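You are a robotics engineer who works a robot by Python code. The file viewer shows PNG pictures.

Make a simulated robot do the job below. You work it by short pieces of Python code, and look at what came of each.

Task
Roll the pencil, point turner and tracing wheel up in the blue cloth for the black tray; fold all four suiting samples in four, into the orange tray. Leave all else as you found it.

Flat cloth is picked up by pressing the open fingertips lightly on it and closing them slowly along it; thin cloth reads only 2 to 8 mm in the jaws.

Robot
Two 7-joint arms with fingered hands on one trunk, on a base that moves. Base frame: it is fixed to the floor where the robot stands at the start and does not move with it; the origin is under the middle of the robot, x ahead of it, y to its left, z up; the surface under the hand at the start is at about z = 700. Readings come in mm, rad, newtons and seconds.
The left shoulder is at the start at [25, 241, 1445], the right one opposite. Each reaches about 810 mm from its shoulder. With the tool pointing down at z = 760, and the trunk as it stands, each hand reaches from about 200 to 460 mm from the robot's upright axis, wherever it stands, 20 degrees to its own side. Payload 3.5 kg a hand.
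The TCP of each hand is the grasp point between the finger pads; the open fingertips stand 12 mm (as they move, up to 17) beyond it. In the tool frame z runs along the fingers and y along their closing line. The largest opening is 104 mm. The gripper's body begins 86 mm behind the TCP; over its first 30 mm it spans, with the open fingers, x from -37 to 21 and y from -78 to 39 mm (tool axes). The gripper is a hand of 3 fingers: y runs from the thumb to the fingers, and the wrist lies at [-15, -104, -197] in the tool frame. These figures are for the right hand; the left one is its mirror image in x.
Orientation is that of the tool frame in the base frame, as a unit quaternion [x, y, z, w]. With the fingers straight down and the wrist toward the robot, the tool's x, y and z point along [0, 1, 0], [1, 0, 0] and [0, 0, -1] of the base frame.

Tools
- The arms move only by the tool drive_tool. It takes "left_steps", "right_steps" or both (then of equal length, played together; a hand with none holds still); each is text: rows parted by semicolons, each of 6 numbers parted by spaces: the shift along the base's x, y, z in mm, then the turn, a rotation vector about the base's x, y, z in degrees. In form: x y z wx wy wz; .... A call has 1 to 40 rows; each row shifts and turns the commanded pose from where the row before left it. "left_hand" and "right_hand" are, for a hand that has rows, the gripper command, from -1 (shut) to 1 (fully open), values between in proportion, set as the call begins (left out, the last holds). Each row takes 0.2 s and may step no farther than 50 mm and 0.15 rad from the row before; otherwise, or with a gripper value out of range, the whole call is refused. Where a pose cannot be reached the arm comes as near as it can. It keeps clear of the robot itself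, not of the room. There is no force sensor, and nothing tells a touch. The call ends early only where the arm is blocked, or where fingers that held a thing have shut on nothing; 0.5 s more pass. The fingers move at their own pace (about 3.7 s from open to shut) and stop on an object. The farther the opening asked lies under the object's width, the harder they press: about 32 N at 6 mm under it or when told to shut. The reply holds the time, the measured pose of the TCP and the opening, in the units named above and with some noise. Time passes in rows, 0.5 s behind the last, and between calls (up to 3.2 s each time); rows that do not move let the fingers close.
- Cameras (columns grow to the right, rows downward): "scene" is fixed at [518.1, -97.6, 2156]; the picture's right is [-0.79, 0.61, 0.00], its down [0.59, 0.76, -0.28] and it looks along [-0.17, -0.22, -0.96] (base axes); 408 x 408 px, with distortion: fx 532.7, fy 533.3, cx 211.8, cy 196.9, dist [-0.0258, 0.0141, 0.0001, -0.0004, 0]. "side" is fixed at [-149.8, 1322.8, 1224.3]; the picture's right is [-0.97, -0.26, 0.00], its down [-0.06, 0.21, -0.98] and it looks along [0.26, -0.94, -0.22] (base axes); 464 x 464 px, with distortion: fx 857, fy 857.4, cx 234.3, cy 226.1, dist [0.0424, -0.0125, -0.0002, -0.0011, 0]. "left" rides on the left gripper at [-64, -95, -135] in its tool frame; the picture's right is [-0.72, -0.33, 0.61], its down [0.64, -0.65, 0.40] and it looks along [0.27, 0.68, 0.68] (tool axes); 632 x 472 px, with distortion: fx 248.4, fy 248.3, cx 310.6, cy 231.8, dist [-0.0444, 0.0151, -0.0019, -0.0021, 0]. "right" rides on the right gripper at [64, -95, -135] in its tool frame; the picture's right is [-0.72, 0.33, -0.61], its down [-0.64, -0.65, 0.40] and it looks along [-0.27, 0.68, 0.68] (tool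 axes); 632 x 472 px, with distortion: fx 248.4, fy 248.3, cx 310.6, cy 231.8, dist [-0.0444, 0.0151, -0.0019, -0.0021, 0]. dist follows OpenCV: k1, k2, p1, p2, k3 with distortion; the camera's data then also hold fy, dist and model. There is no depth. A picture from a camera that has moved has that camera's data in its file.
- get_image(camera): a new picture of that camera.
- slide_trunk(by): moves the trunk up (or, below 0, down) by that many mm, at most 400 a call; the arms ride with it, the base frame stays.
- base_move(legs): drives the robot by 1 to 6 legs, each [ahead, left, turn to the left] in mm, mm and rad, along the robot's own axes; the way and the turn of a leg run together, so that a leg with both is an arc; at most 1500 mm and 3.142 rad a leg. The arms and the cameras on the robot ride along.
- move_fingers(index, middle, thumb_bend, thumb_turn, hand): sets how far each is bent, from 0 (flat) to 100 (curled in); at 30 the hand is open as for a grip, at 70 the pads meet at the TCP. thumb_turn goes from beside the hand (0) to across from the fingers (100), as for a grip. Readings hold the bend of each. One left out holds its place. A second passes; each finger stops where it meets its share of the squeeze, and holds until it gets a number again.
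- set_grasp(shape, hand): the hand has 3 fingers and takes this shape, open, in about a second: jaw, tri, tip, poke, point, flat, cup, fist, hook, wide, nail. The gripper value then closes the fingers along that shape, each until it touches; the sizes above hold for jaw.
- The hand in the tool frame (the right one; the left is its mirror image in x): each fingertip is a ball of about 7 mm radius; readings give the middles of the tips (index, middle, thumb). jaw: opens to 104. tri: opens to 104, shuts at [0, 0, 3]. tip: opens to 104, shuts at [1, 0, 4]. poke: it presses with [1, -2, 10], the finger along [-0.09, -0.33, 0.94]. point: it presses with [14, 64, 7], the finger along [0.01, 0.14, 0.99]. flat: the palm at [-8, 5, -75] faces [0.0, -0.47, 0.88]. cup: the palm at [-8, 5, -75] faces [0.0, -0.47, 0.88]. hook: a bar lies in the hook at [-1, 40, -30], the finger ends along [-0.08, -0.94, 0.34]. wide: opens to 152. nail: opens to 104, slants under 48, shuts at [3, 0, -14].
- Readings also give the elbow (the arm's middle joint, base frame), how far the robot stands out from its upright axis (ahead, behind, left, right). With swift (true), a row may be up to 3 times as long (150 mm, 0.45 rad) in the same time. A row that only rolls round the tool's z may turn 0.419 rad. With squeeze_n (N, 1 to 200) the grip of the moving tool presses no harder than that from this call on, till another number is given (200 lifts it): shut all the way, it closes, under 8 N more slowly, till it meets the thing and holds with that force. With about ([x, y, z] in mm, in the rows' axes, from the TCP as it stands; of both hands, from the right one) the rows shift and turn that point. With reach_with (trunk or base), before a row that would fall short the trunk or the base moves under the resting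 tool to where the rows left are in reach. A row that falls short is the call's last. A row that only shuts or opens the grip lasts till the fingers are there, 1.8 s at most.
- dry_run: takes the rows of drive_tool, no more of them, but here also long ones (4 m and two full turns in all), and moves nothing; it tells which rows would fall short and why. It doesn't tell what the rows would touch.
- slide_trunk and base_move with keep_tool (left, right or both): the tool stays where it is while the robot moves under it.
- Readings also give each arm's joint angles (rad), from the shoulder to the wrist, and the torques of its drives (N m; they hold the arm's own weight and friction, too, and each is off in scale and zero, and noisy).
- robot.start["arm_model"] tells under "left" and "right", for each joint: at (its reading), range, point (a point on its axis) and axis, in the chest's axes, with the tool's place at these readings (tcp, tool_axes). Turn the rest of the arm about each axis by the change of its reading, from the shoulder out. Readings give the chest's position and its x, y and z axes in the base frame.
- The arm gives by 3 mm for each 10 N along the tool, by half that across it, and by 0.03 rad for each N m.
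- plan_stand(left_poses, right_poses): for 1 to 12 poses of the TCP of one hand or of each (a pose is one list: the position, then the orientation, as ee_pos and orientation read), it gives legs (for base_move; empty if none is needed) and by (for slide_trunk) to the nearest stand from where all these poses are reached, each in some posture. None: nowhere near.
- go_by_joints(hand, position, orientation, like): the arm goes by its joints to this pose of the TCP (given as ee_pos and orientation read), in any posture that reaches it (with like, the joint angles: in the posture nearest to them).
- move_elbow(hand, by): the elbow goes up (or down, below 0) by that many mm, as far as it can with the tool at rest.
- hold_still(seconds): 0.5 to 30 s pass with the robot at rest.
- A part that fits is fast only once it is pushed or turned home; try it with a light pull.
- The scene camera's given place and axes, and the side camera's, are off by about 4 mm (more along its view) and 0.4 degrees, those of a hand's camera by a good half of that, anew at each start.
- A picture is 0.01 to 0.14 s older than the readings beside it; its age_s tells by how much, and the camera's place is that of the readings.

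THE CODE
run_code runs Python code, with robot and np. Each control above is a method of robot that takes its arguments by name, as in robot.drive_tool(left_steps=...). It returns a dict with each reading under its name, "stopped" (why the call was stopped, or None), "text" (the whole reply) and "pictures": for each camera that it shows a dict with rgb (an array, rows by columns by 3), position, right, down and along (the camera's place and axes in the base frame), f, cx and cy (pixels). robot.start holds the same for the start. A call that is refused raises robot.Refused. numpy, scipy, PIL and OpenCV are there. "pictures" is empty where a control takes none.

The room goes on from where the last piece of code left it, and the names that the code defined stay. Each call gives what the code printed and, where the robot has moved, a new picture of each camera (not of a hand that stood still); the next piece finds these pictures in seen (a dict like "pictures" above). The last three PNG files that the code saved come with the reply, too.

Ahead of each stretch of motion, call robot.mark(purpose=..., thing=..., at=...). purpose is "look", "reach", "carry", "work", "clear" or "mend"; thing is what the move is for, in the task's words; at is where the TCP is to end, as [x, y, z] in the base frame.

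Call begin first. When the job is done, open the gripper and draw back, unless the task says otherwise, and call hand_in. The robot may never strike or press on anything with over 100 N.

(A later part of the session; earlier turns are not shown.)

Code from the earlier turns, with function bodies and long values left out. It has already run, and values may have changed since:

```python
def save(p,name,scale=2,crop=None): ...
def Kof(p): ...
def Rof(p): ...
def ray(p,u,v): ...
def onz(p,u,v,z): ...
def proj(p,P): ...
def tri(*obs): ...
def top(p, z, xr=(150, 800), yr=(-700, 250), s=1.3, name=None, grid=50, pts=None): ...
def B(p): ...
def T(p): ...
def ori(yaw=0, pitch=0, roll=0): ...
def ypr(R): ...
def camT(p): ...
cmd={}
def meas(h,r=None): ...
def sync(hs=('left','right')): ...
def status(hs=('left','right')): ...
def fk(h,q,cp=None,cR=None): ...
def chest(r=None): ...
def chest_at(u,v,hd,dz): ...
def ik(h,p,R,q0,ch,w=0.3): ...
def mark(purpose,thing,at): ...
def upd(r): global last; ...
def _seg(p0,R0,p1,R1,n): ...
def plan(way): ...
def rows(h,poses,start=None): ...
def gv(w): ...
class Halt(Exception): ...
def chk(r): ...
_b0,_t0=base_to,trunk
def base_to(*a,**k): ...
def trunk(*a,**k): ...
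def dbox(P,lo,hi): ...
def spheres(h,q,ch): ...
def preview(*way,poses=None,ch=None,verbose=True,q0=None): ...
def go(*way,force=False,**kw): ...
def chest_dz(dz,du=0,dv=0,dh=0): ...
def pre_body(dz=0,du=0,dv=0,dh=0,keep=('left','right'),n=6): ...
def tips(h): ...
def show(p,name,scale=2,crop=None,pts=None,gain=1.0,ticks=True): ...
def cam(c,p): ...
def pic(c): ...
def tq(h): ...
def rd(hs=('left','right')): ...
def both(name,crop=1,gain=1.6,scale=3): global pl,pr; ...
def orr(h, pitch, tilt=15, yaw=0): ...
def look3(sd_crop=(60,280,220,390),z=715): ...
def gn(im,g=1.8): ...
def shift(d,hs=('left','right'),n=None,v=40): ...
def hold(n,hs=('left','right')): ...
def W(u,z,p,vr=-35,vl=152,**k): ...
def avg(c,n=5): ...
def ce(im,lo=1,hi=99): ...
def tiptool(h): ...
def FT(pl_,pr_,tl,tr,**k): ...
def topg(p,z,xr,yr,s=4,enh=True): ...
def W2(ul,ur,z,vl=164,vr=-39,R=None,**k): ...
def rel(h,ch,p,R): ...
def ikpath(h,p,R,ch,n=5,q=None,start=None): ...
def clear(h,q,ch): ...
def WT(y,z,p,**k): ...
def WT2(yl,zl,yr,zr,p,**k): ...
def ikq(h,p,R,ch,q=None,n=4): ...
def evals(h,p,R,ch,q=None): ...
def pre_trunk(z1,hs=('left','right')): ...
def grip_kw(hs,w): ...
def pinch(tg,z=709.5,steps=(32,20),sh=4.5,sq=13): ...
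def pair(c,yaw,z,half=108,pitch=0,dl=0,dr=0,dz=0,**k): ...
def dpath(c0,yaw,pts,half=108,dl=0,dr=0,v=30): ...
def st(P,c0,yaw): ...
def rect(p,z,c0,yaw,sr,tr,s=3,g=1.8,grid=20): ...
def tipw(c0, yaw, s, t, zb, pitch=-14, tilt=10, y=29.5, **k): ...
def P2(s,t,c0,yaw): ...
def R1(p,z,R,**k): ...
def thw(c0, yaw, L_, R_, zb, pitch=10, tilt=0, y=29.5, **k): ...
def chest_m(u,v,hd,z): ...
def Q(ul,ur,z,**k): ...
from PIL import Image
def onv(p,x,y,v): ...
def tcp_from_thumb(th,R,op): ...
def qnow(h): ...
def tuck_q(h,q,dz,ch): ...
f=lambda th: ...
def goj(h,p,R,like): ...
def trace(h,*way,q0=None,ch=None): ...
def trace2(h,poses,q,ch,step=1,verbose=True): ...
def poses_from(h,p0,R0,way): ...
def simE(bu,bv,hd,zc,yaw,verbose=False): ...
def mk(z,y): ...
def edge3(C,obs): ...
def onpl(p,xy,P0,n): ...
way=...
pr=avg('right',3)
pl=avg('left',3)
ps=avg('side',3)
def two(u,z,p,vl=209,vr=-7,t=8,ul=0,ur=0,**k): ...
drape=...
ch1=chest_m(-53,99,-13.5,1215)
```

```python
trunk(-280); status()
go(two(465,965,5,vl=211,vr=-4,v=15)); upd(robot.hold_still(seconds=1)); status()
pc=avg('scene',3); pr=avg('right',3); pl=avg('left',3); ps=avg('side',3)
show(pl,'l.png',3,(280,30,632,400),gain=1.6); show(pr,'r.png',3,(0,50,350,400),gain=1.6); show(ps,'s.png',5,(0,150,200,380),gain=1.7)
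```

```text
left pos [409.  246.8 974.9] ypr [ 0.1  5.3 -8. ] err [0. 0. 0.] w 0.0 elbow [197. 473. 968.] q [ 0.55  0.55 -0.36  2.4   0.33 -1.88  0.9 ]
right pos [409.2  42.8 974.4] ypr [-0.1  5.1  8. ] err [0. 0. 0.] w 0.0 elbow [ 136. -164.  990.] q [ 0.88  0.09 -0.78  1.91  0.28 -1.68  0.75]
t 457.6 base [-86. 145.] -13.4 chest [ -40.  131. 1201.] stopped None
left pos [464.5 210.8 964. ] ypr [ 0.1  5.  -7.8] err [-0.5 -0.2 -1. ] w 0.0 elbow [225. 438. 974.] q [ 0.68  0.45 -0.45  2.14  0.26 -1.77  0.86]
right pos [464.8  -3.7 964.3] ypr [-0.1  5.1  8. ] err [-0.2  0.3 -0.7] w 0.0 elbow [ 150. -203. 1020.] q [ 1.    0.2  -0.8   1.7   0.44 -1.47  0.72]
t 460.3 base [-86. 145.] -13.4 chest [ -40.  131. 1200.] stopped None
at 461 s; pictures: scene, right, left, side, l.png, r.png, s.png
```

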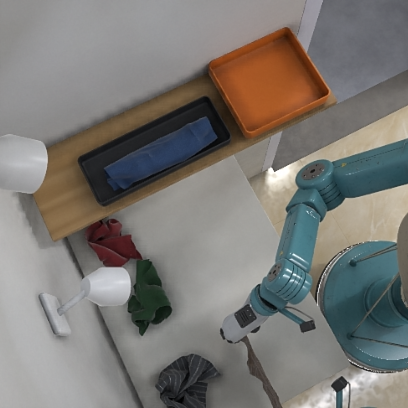

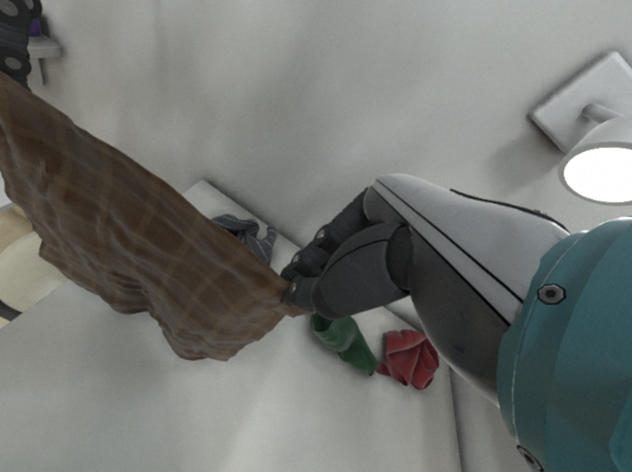

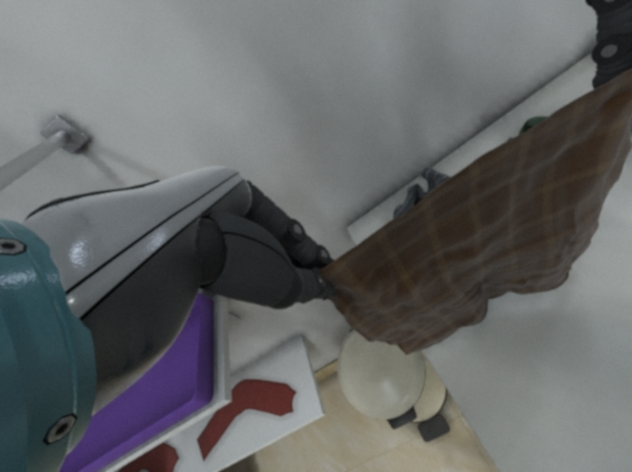

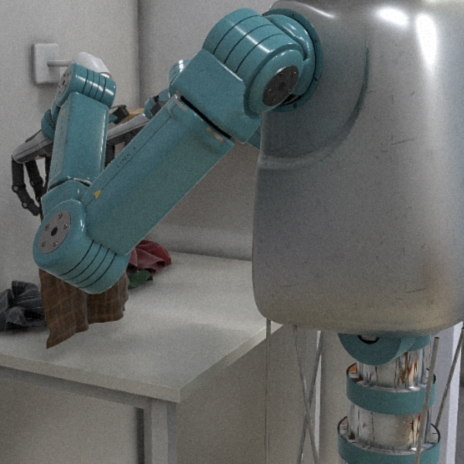

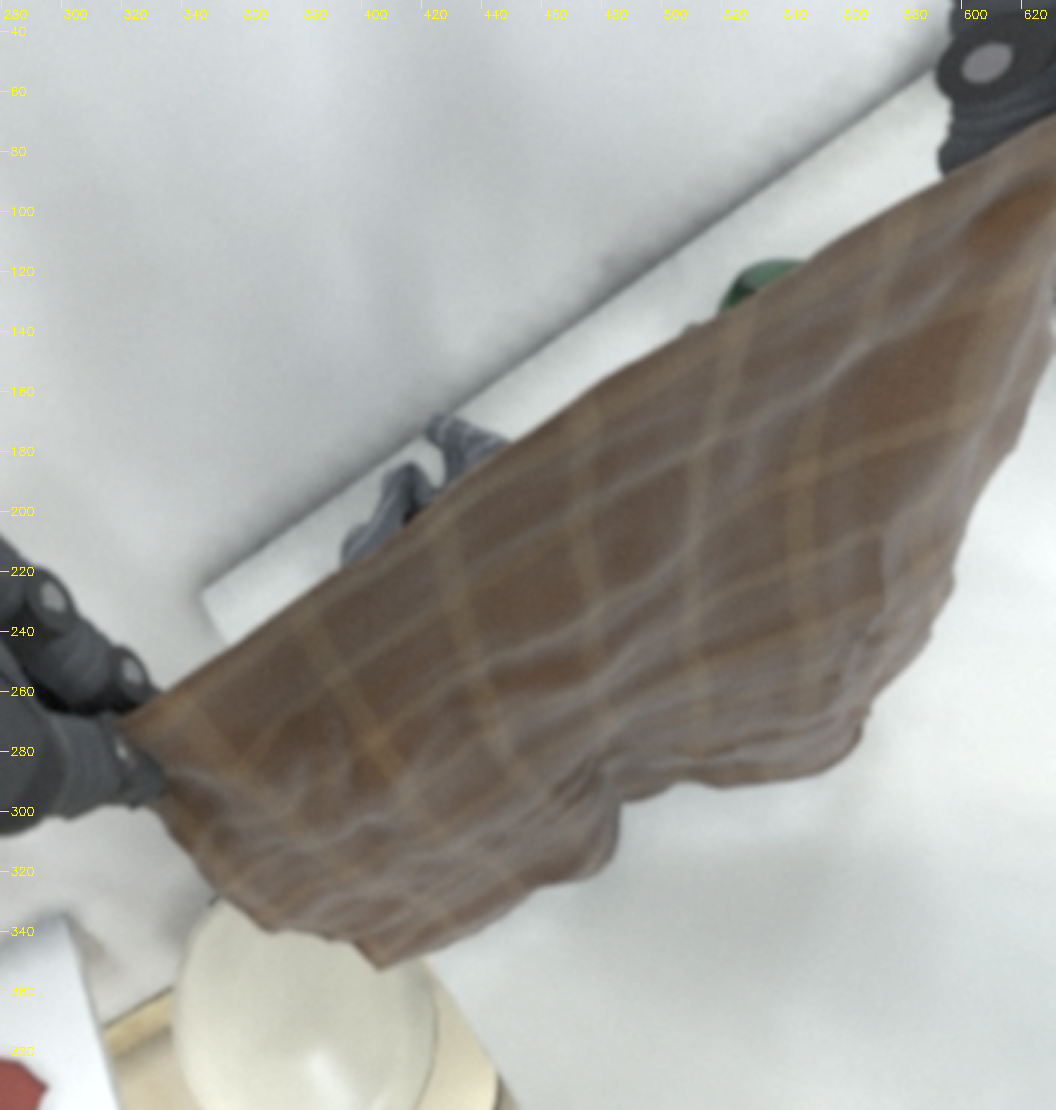

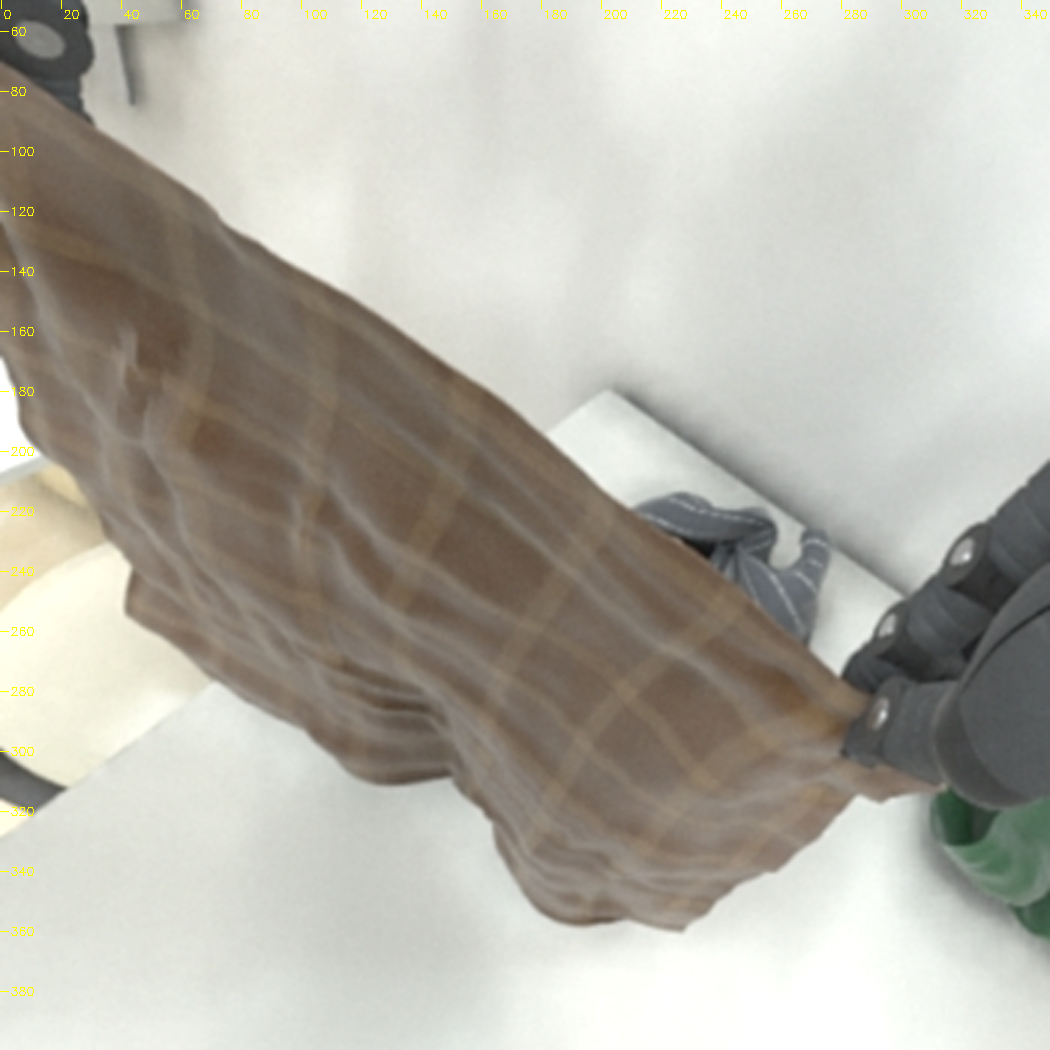

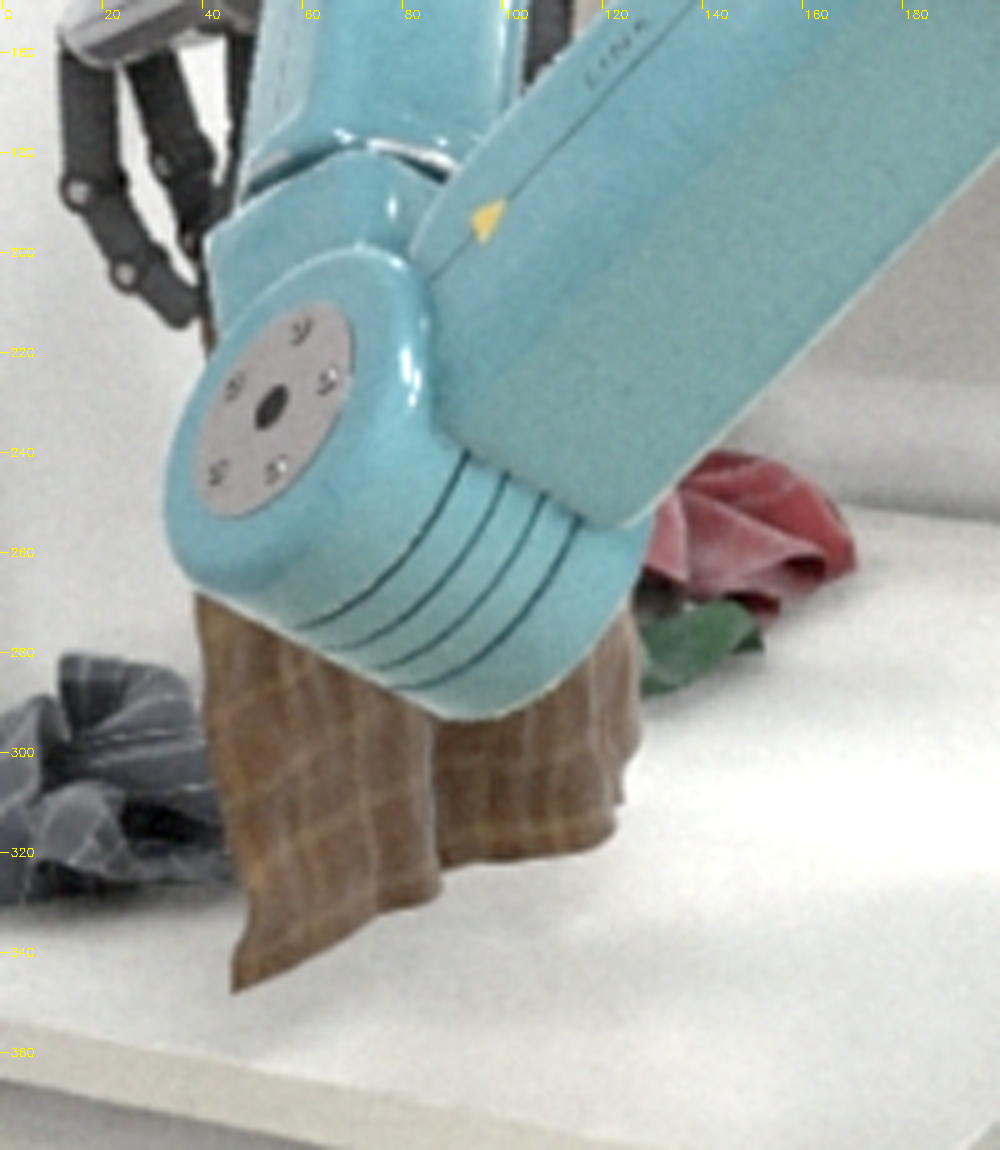

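```python
print('BL',tri((pl,406,353),(pr,41.5,253),(ps,46,348)))
print('BR',tri((pr,228,360),(ps,124.5,310)), tri((pl,569,265),(pr,228,360)))
print('bulge',tri((pl,484,316),(pr,135,311),(ps,87,326)))
show(pl,'l.png',8,(270,225,380,330),gain=2.0); show(pr,'r.png',8,(235,245,345,345),gain=2.0)
```

```text
BL (array([462.6, 219.1, 734.8]), [3.8, 5.4, 2.4])
BR (array([472.3, -33.1, 721.6]), [1.8, 1.8]) (array([490.1, -51.4, 629.2]), [7.6, 7.6])
bulge (array([459.2, 105.3, 733.5]), [6.6, 5.4, 2.4])
at 461 s; pictures: l.png, r.png
```

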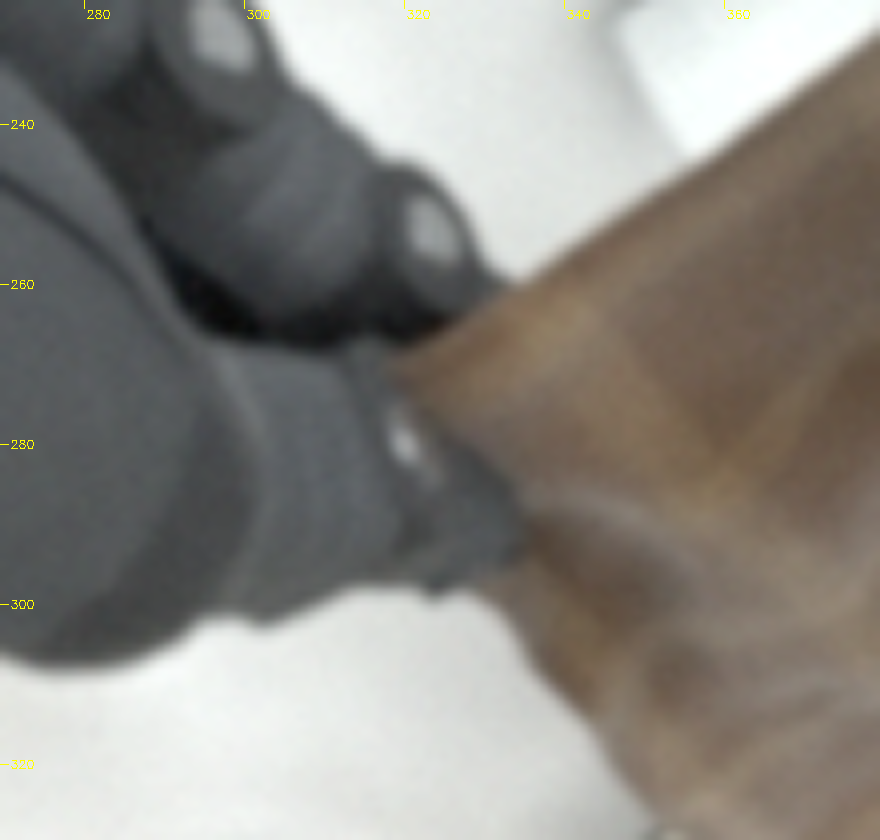

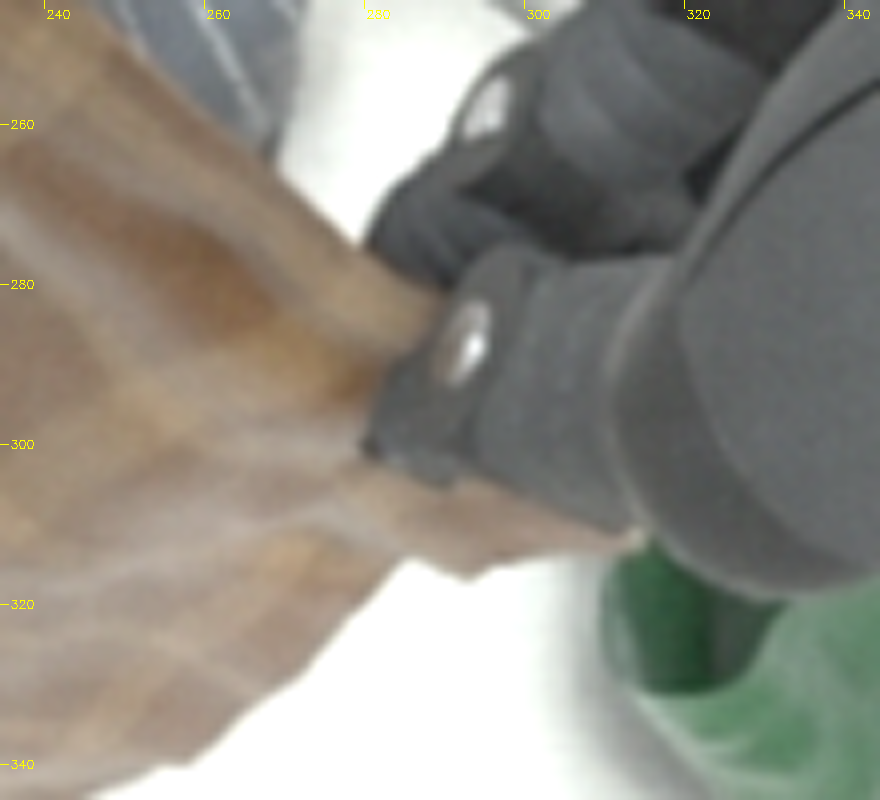

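```python
mark('work','brown suiting sample (first fold)',(400,114,728))
VL,VR=222,7
drape=[(468,950,5),(448,925,10),(405,900,15),(340,870,18),(287,840,18),(274,808,10)]
go(*[two(*d,vl=VL,vr=VR,v=18) for d in drape]); status()
pc=avg('scene',4); pr=avg('right',4); pl=avg('left',4); ps=avg('side',4)
show(pl,'l.png',2,gain=1.5); show(pr,'r.png',2,gain=1.5); show(ps,'s.png',5,(20,250,240,420),gain=1.7)
```

```text
left pos [273.4 221.3 806.7] ypr [ 0.1  9.8 -7.6] err [-0.6 -0.7 -1.3] w 0.0 elbow [ 25. 516. 938.] q [-0.12  0.58 -0.74  2.42 -0.47 -1.37  1.2 ]
right pos [274.3   6.5 806.7] ypr [-0.1 10.   7.9] err [ 0.3 -0.5 -1.3] w 0.0 elbow [ -36. -250.  934.] q [ 0.34  0.52 -1.02  2.2  -0.13 -1.23  1.  ]
t 464.9 base [-86. 145.] -13.4 chest [ -40.  131. 1201.] stopped None
at 465 s; pictures: scene, right, left, side, l.png, r.png, s.png
```

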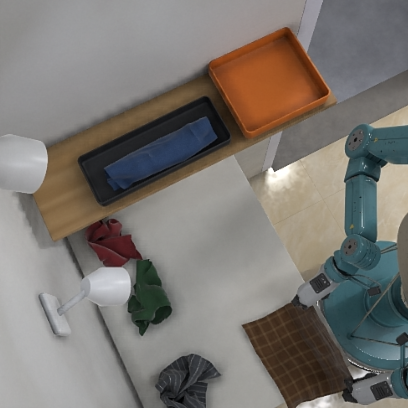

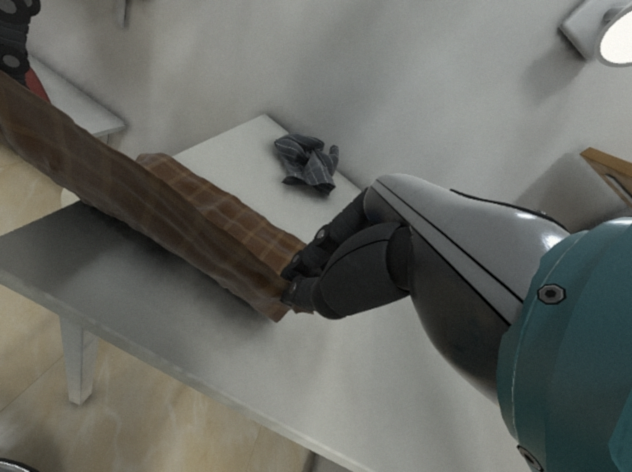

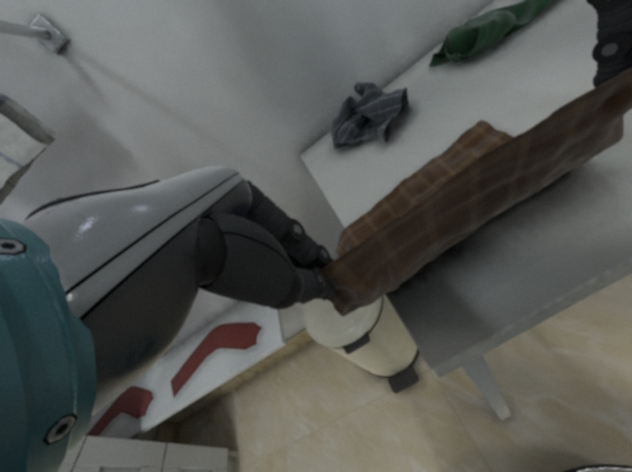

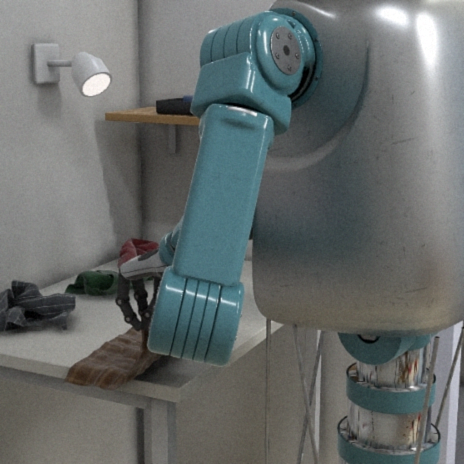

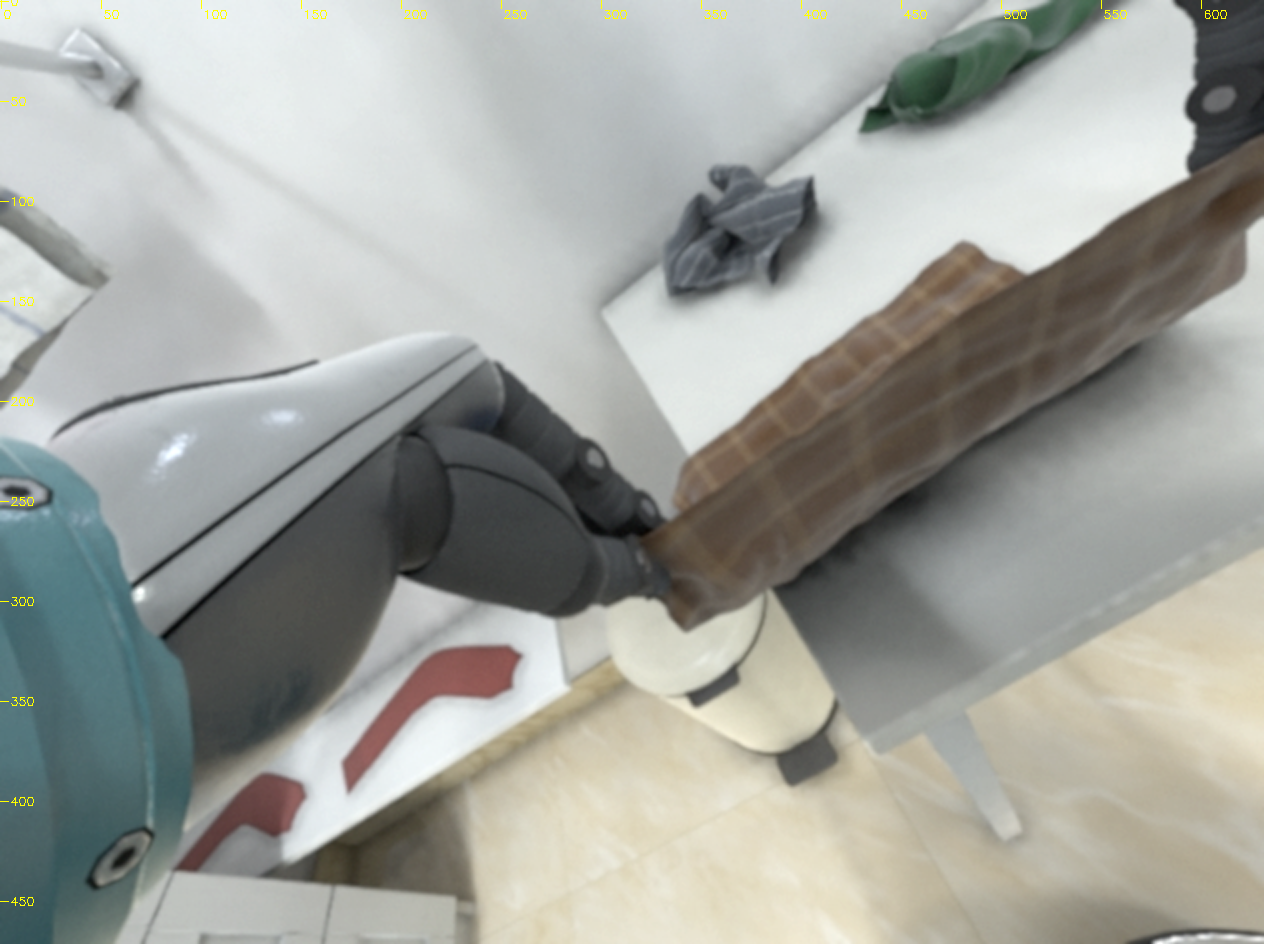

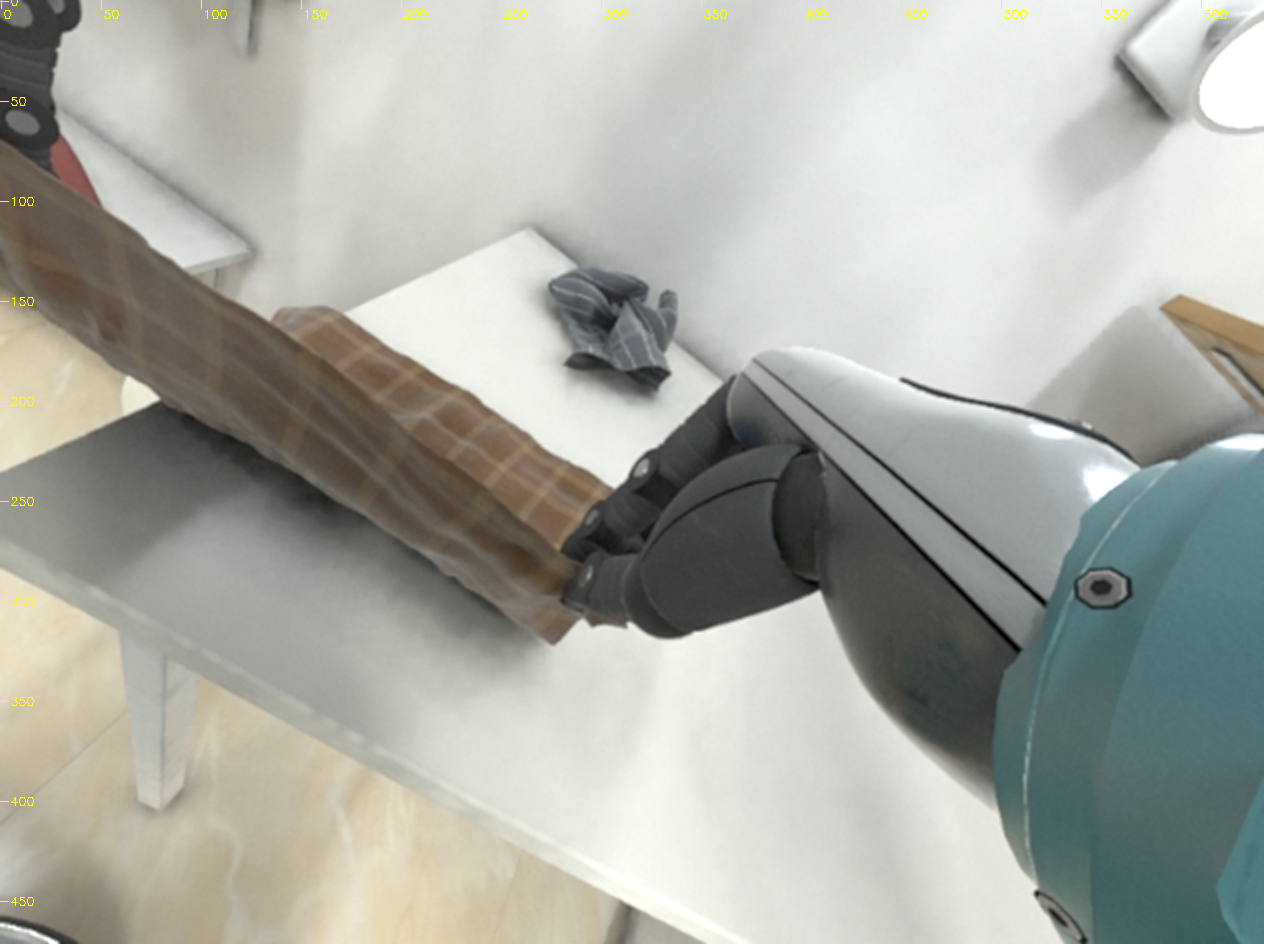

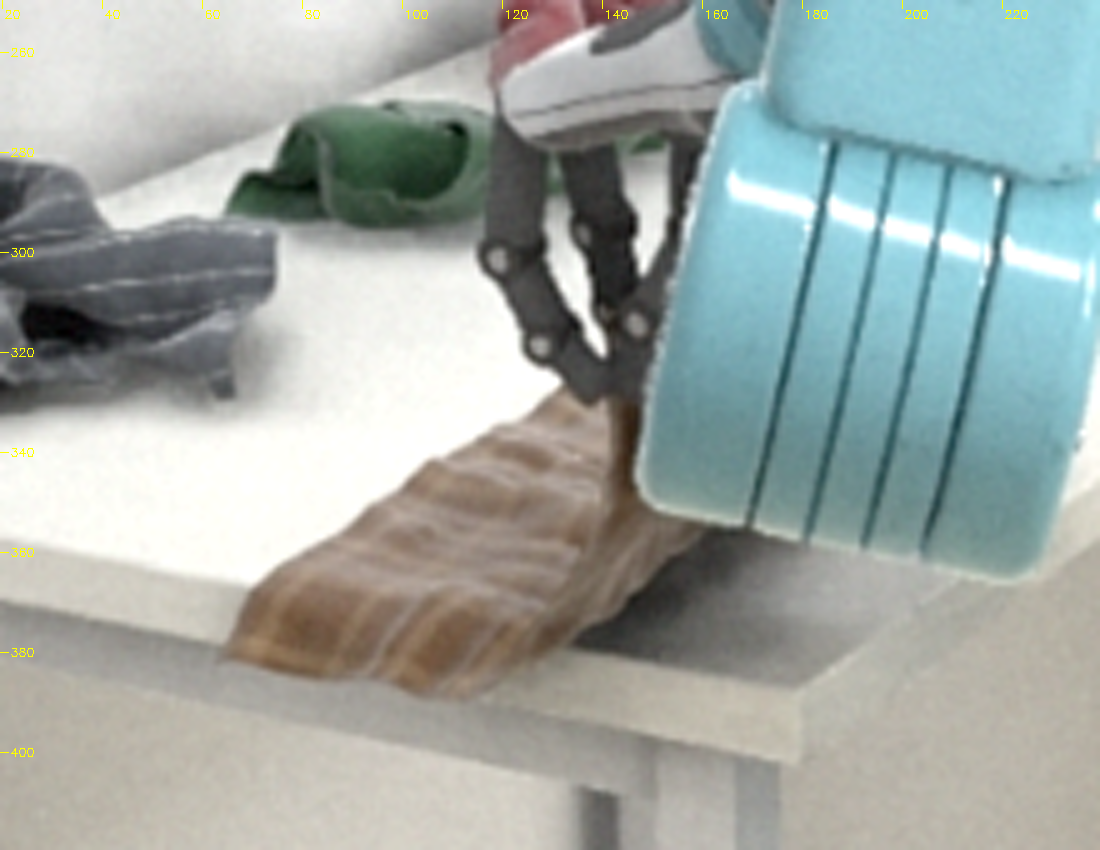

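```python
ims=[rect(p,703,(0,0),0,(370,470),(-60,260),3,1.4) for p in (pl,pr,pc)]
Image.fromarray(np.vstack([np.array(i) for i in ims])).save('t.png')
```

```text
at 465 s; pictures: t.png
```

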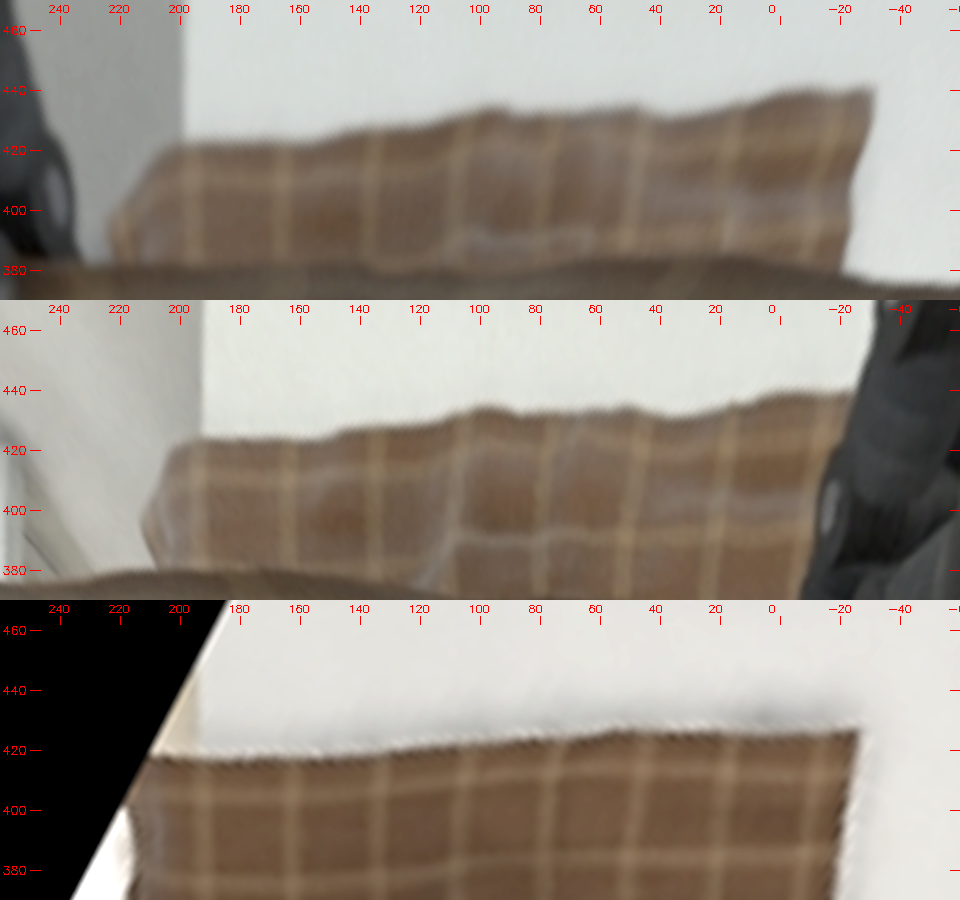

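```python
ret=[(300,802,3,2),(335,785,-10,4),(368,761,-20,6),(395,740,-26,8),(410,727,-28,9)]
go(*[two(u,z,p,vl=VL,vr=VR,ur=ur,v=18) for u,z,p,ur in ret]); status()
pc=avg('scene',4); pr=avg('right',4); pl=avg('left',4); ps=avg('side',4)
show(pl,'l.png',2,gain=1.5); show(pr,'r.png',2,gain=1.5); show(ps,'s.png',5,(20,250,240,420),gain=1.7)
```

```text
left pos [409.8 222.  726.3] ypr [  0.3 -28.2  -7.8] err [-0.2  0.  -0.7] w 0.0 elbow [183. 430. 943.] q [ 0.51  0.39 -0.52  1.52  0.5  -1.48  0.77]
right pos [419.7   7.9 727. ] ypr [  0.1 -28.2   8. ] err [0.7 0.9 0. ] w 0.0 elbow [ 162. -126. 1012.] q [ 0.98 -0.05 -0.93  0.76  0.67 -1.23  0.47]
t 467.9 base [-86. 145.] -13.4 chest [ -40.  131. 1200.] stopped None
at 468 s; pictures: scene, right, left, side, l.png, r.png, s.png
```

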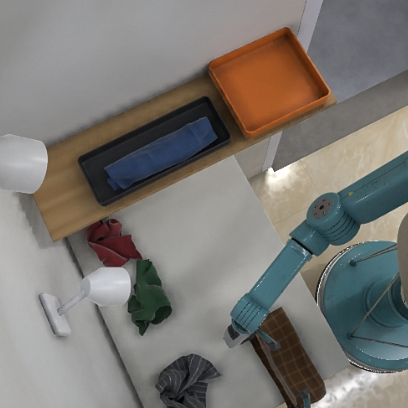

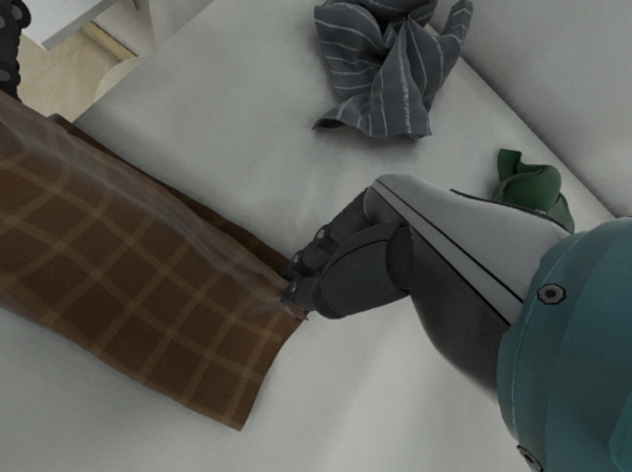

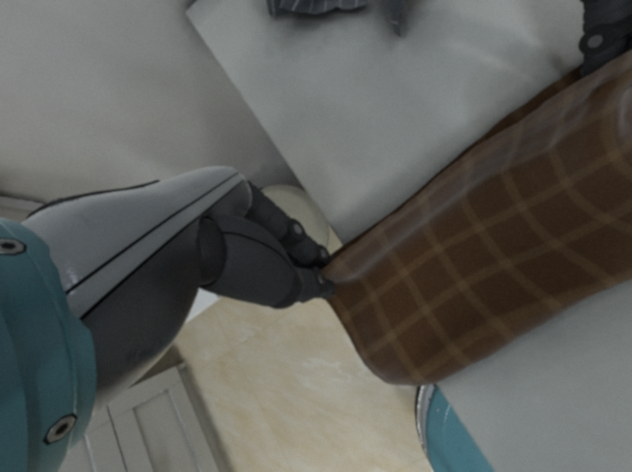

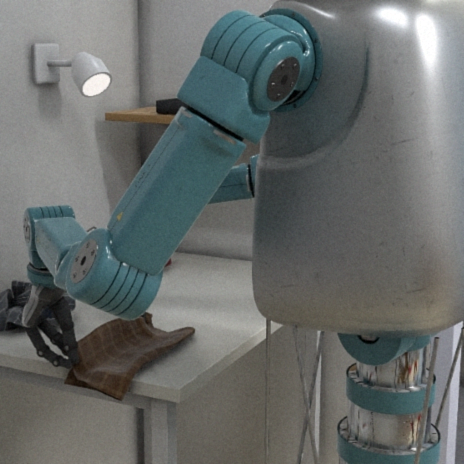

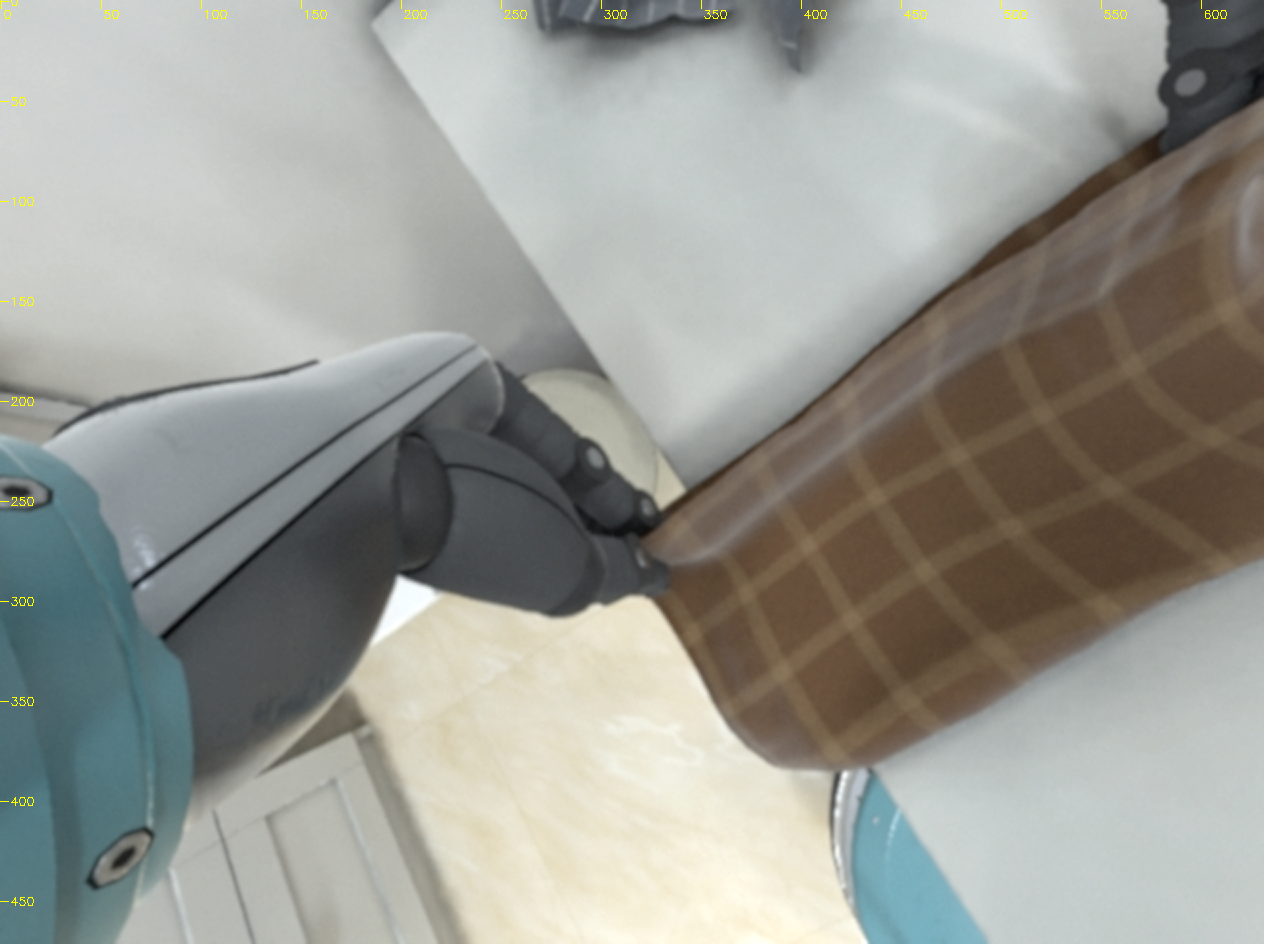

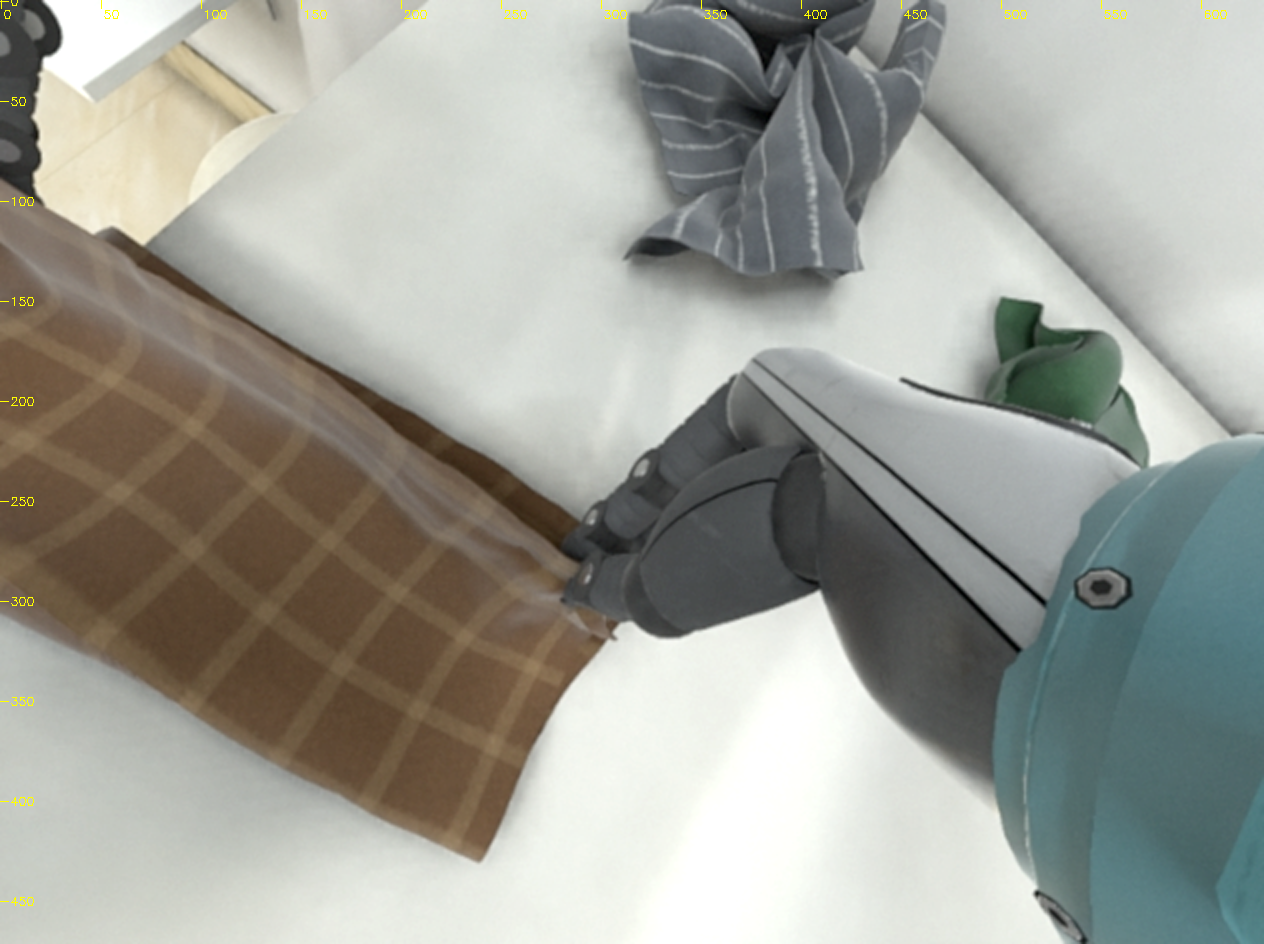

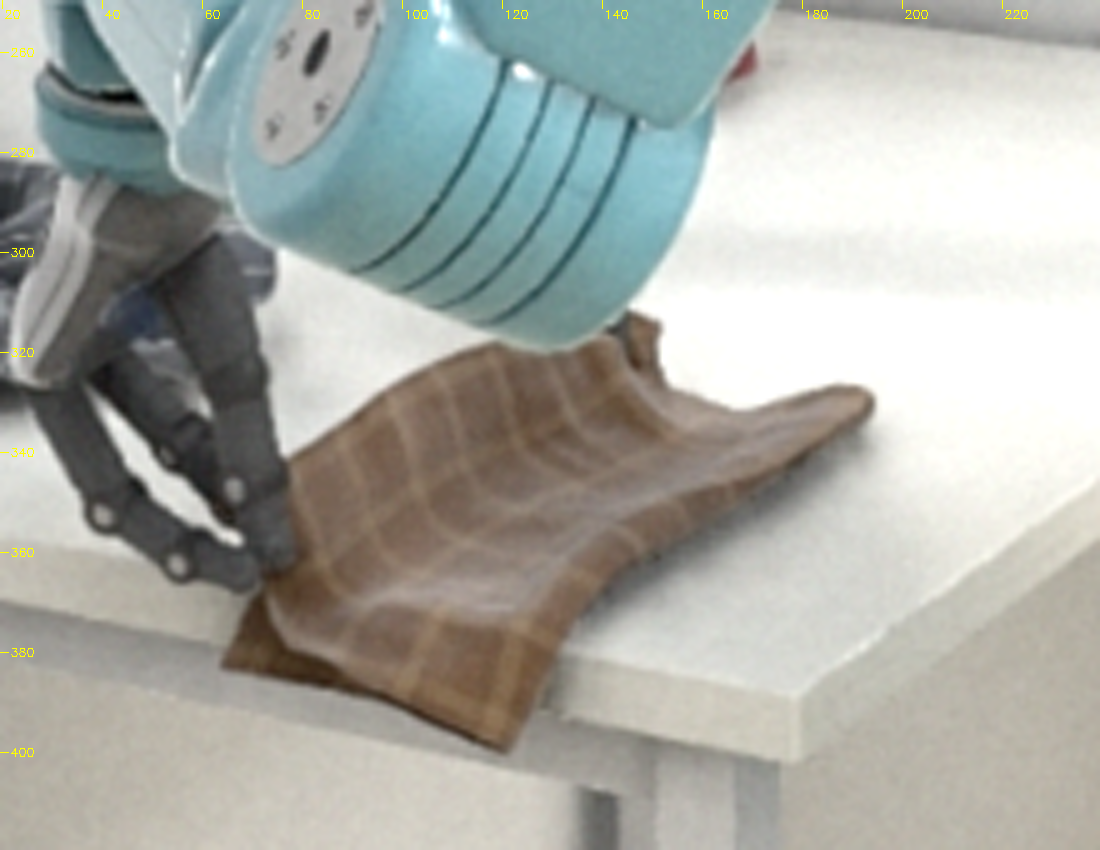

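```python
mark('clear','brown suiting sample',(425,114,765))
go(two(410,730,-28,vl=VL,vr=VR,ur=9,n=3),two(413,733,-28,vl=VL,vr=VR,ur=9,n=3),two(424,740,-26,vl=VL,vr=VR,ur=9,n=2),two(420,770,-15,vl=VL+10,vr=VR,ur=9,n=2),L=34,R=34); status()
pc=avg('scene',4); pr=avg('right',4); pl=avg('left',4); ps=avg('side',4)
ims=[rect(p,704,(0,0),0,(280,450),(-60,260),3,1.4) for p in (pl,pr)]
Image.fromarray(np.vstack([np.array(i) for i in ims])).save('t.png'); show(ps,'s.png',6,(40,290,220,420),gain=1.7)
```

```text
left pos [419.7 232.1 768.7] ypr [  0.3 -15.2  -7.9] err [-0.3  0.1 -1.3] w 34.8 elbow [164. 460. 943.] q [ 0.42  0.48 -0.5   1.79  0.38 -1.45  0.85]
right pos [429.2   6.9 768.4] ypr [ -0.  -15.1   7.8] err [ 0.2 -0.1 -1.6] w 34.6 elbow [ 143. -184. 1003.] q [ 0.96  0.16 -1.09  1.22  0.63 -1.19  0.73]
t 470.5 base [-86. 145.] -13.4 chest [ -40.  131. 1201.] stopped None
at 471 s; pictures: scene, right, left, side, t.png, s.png
```

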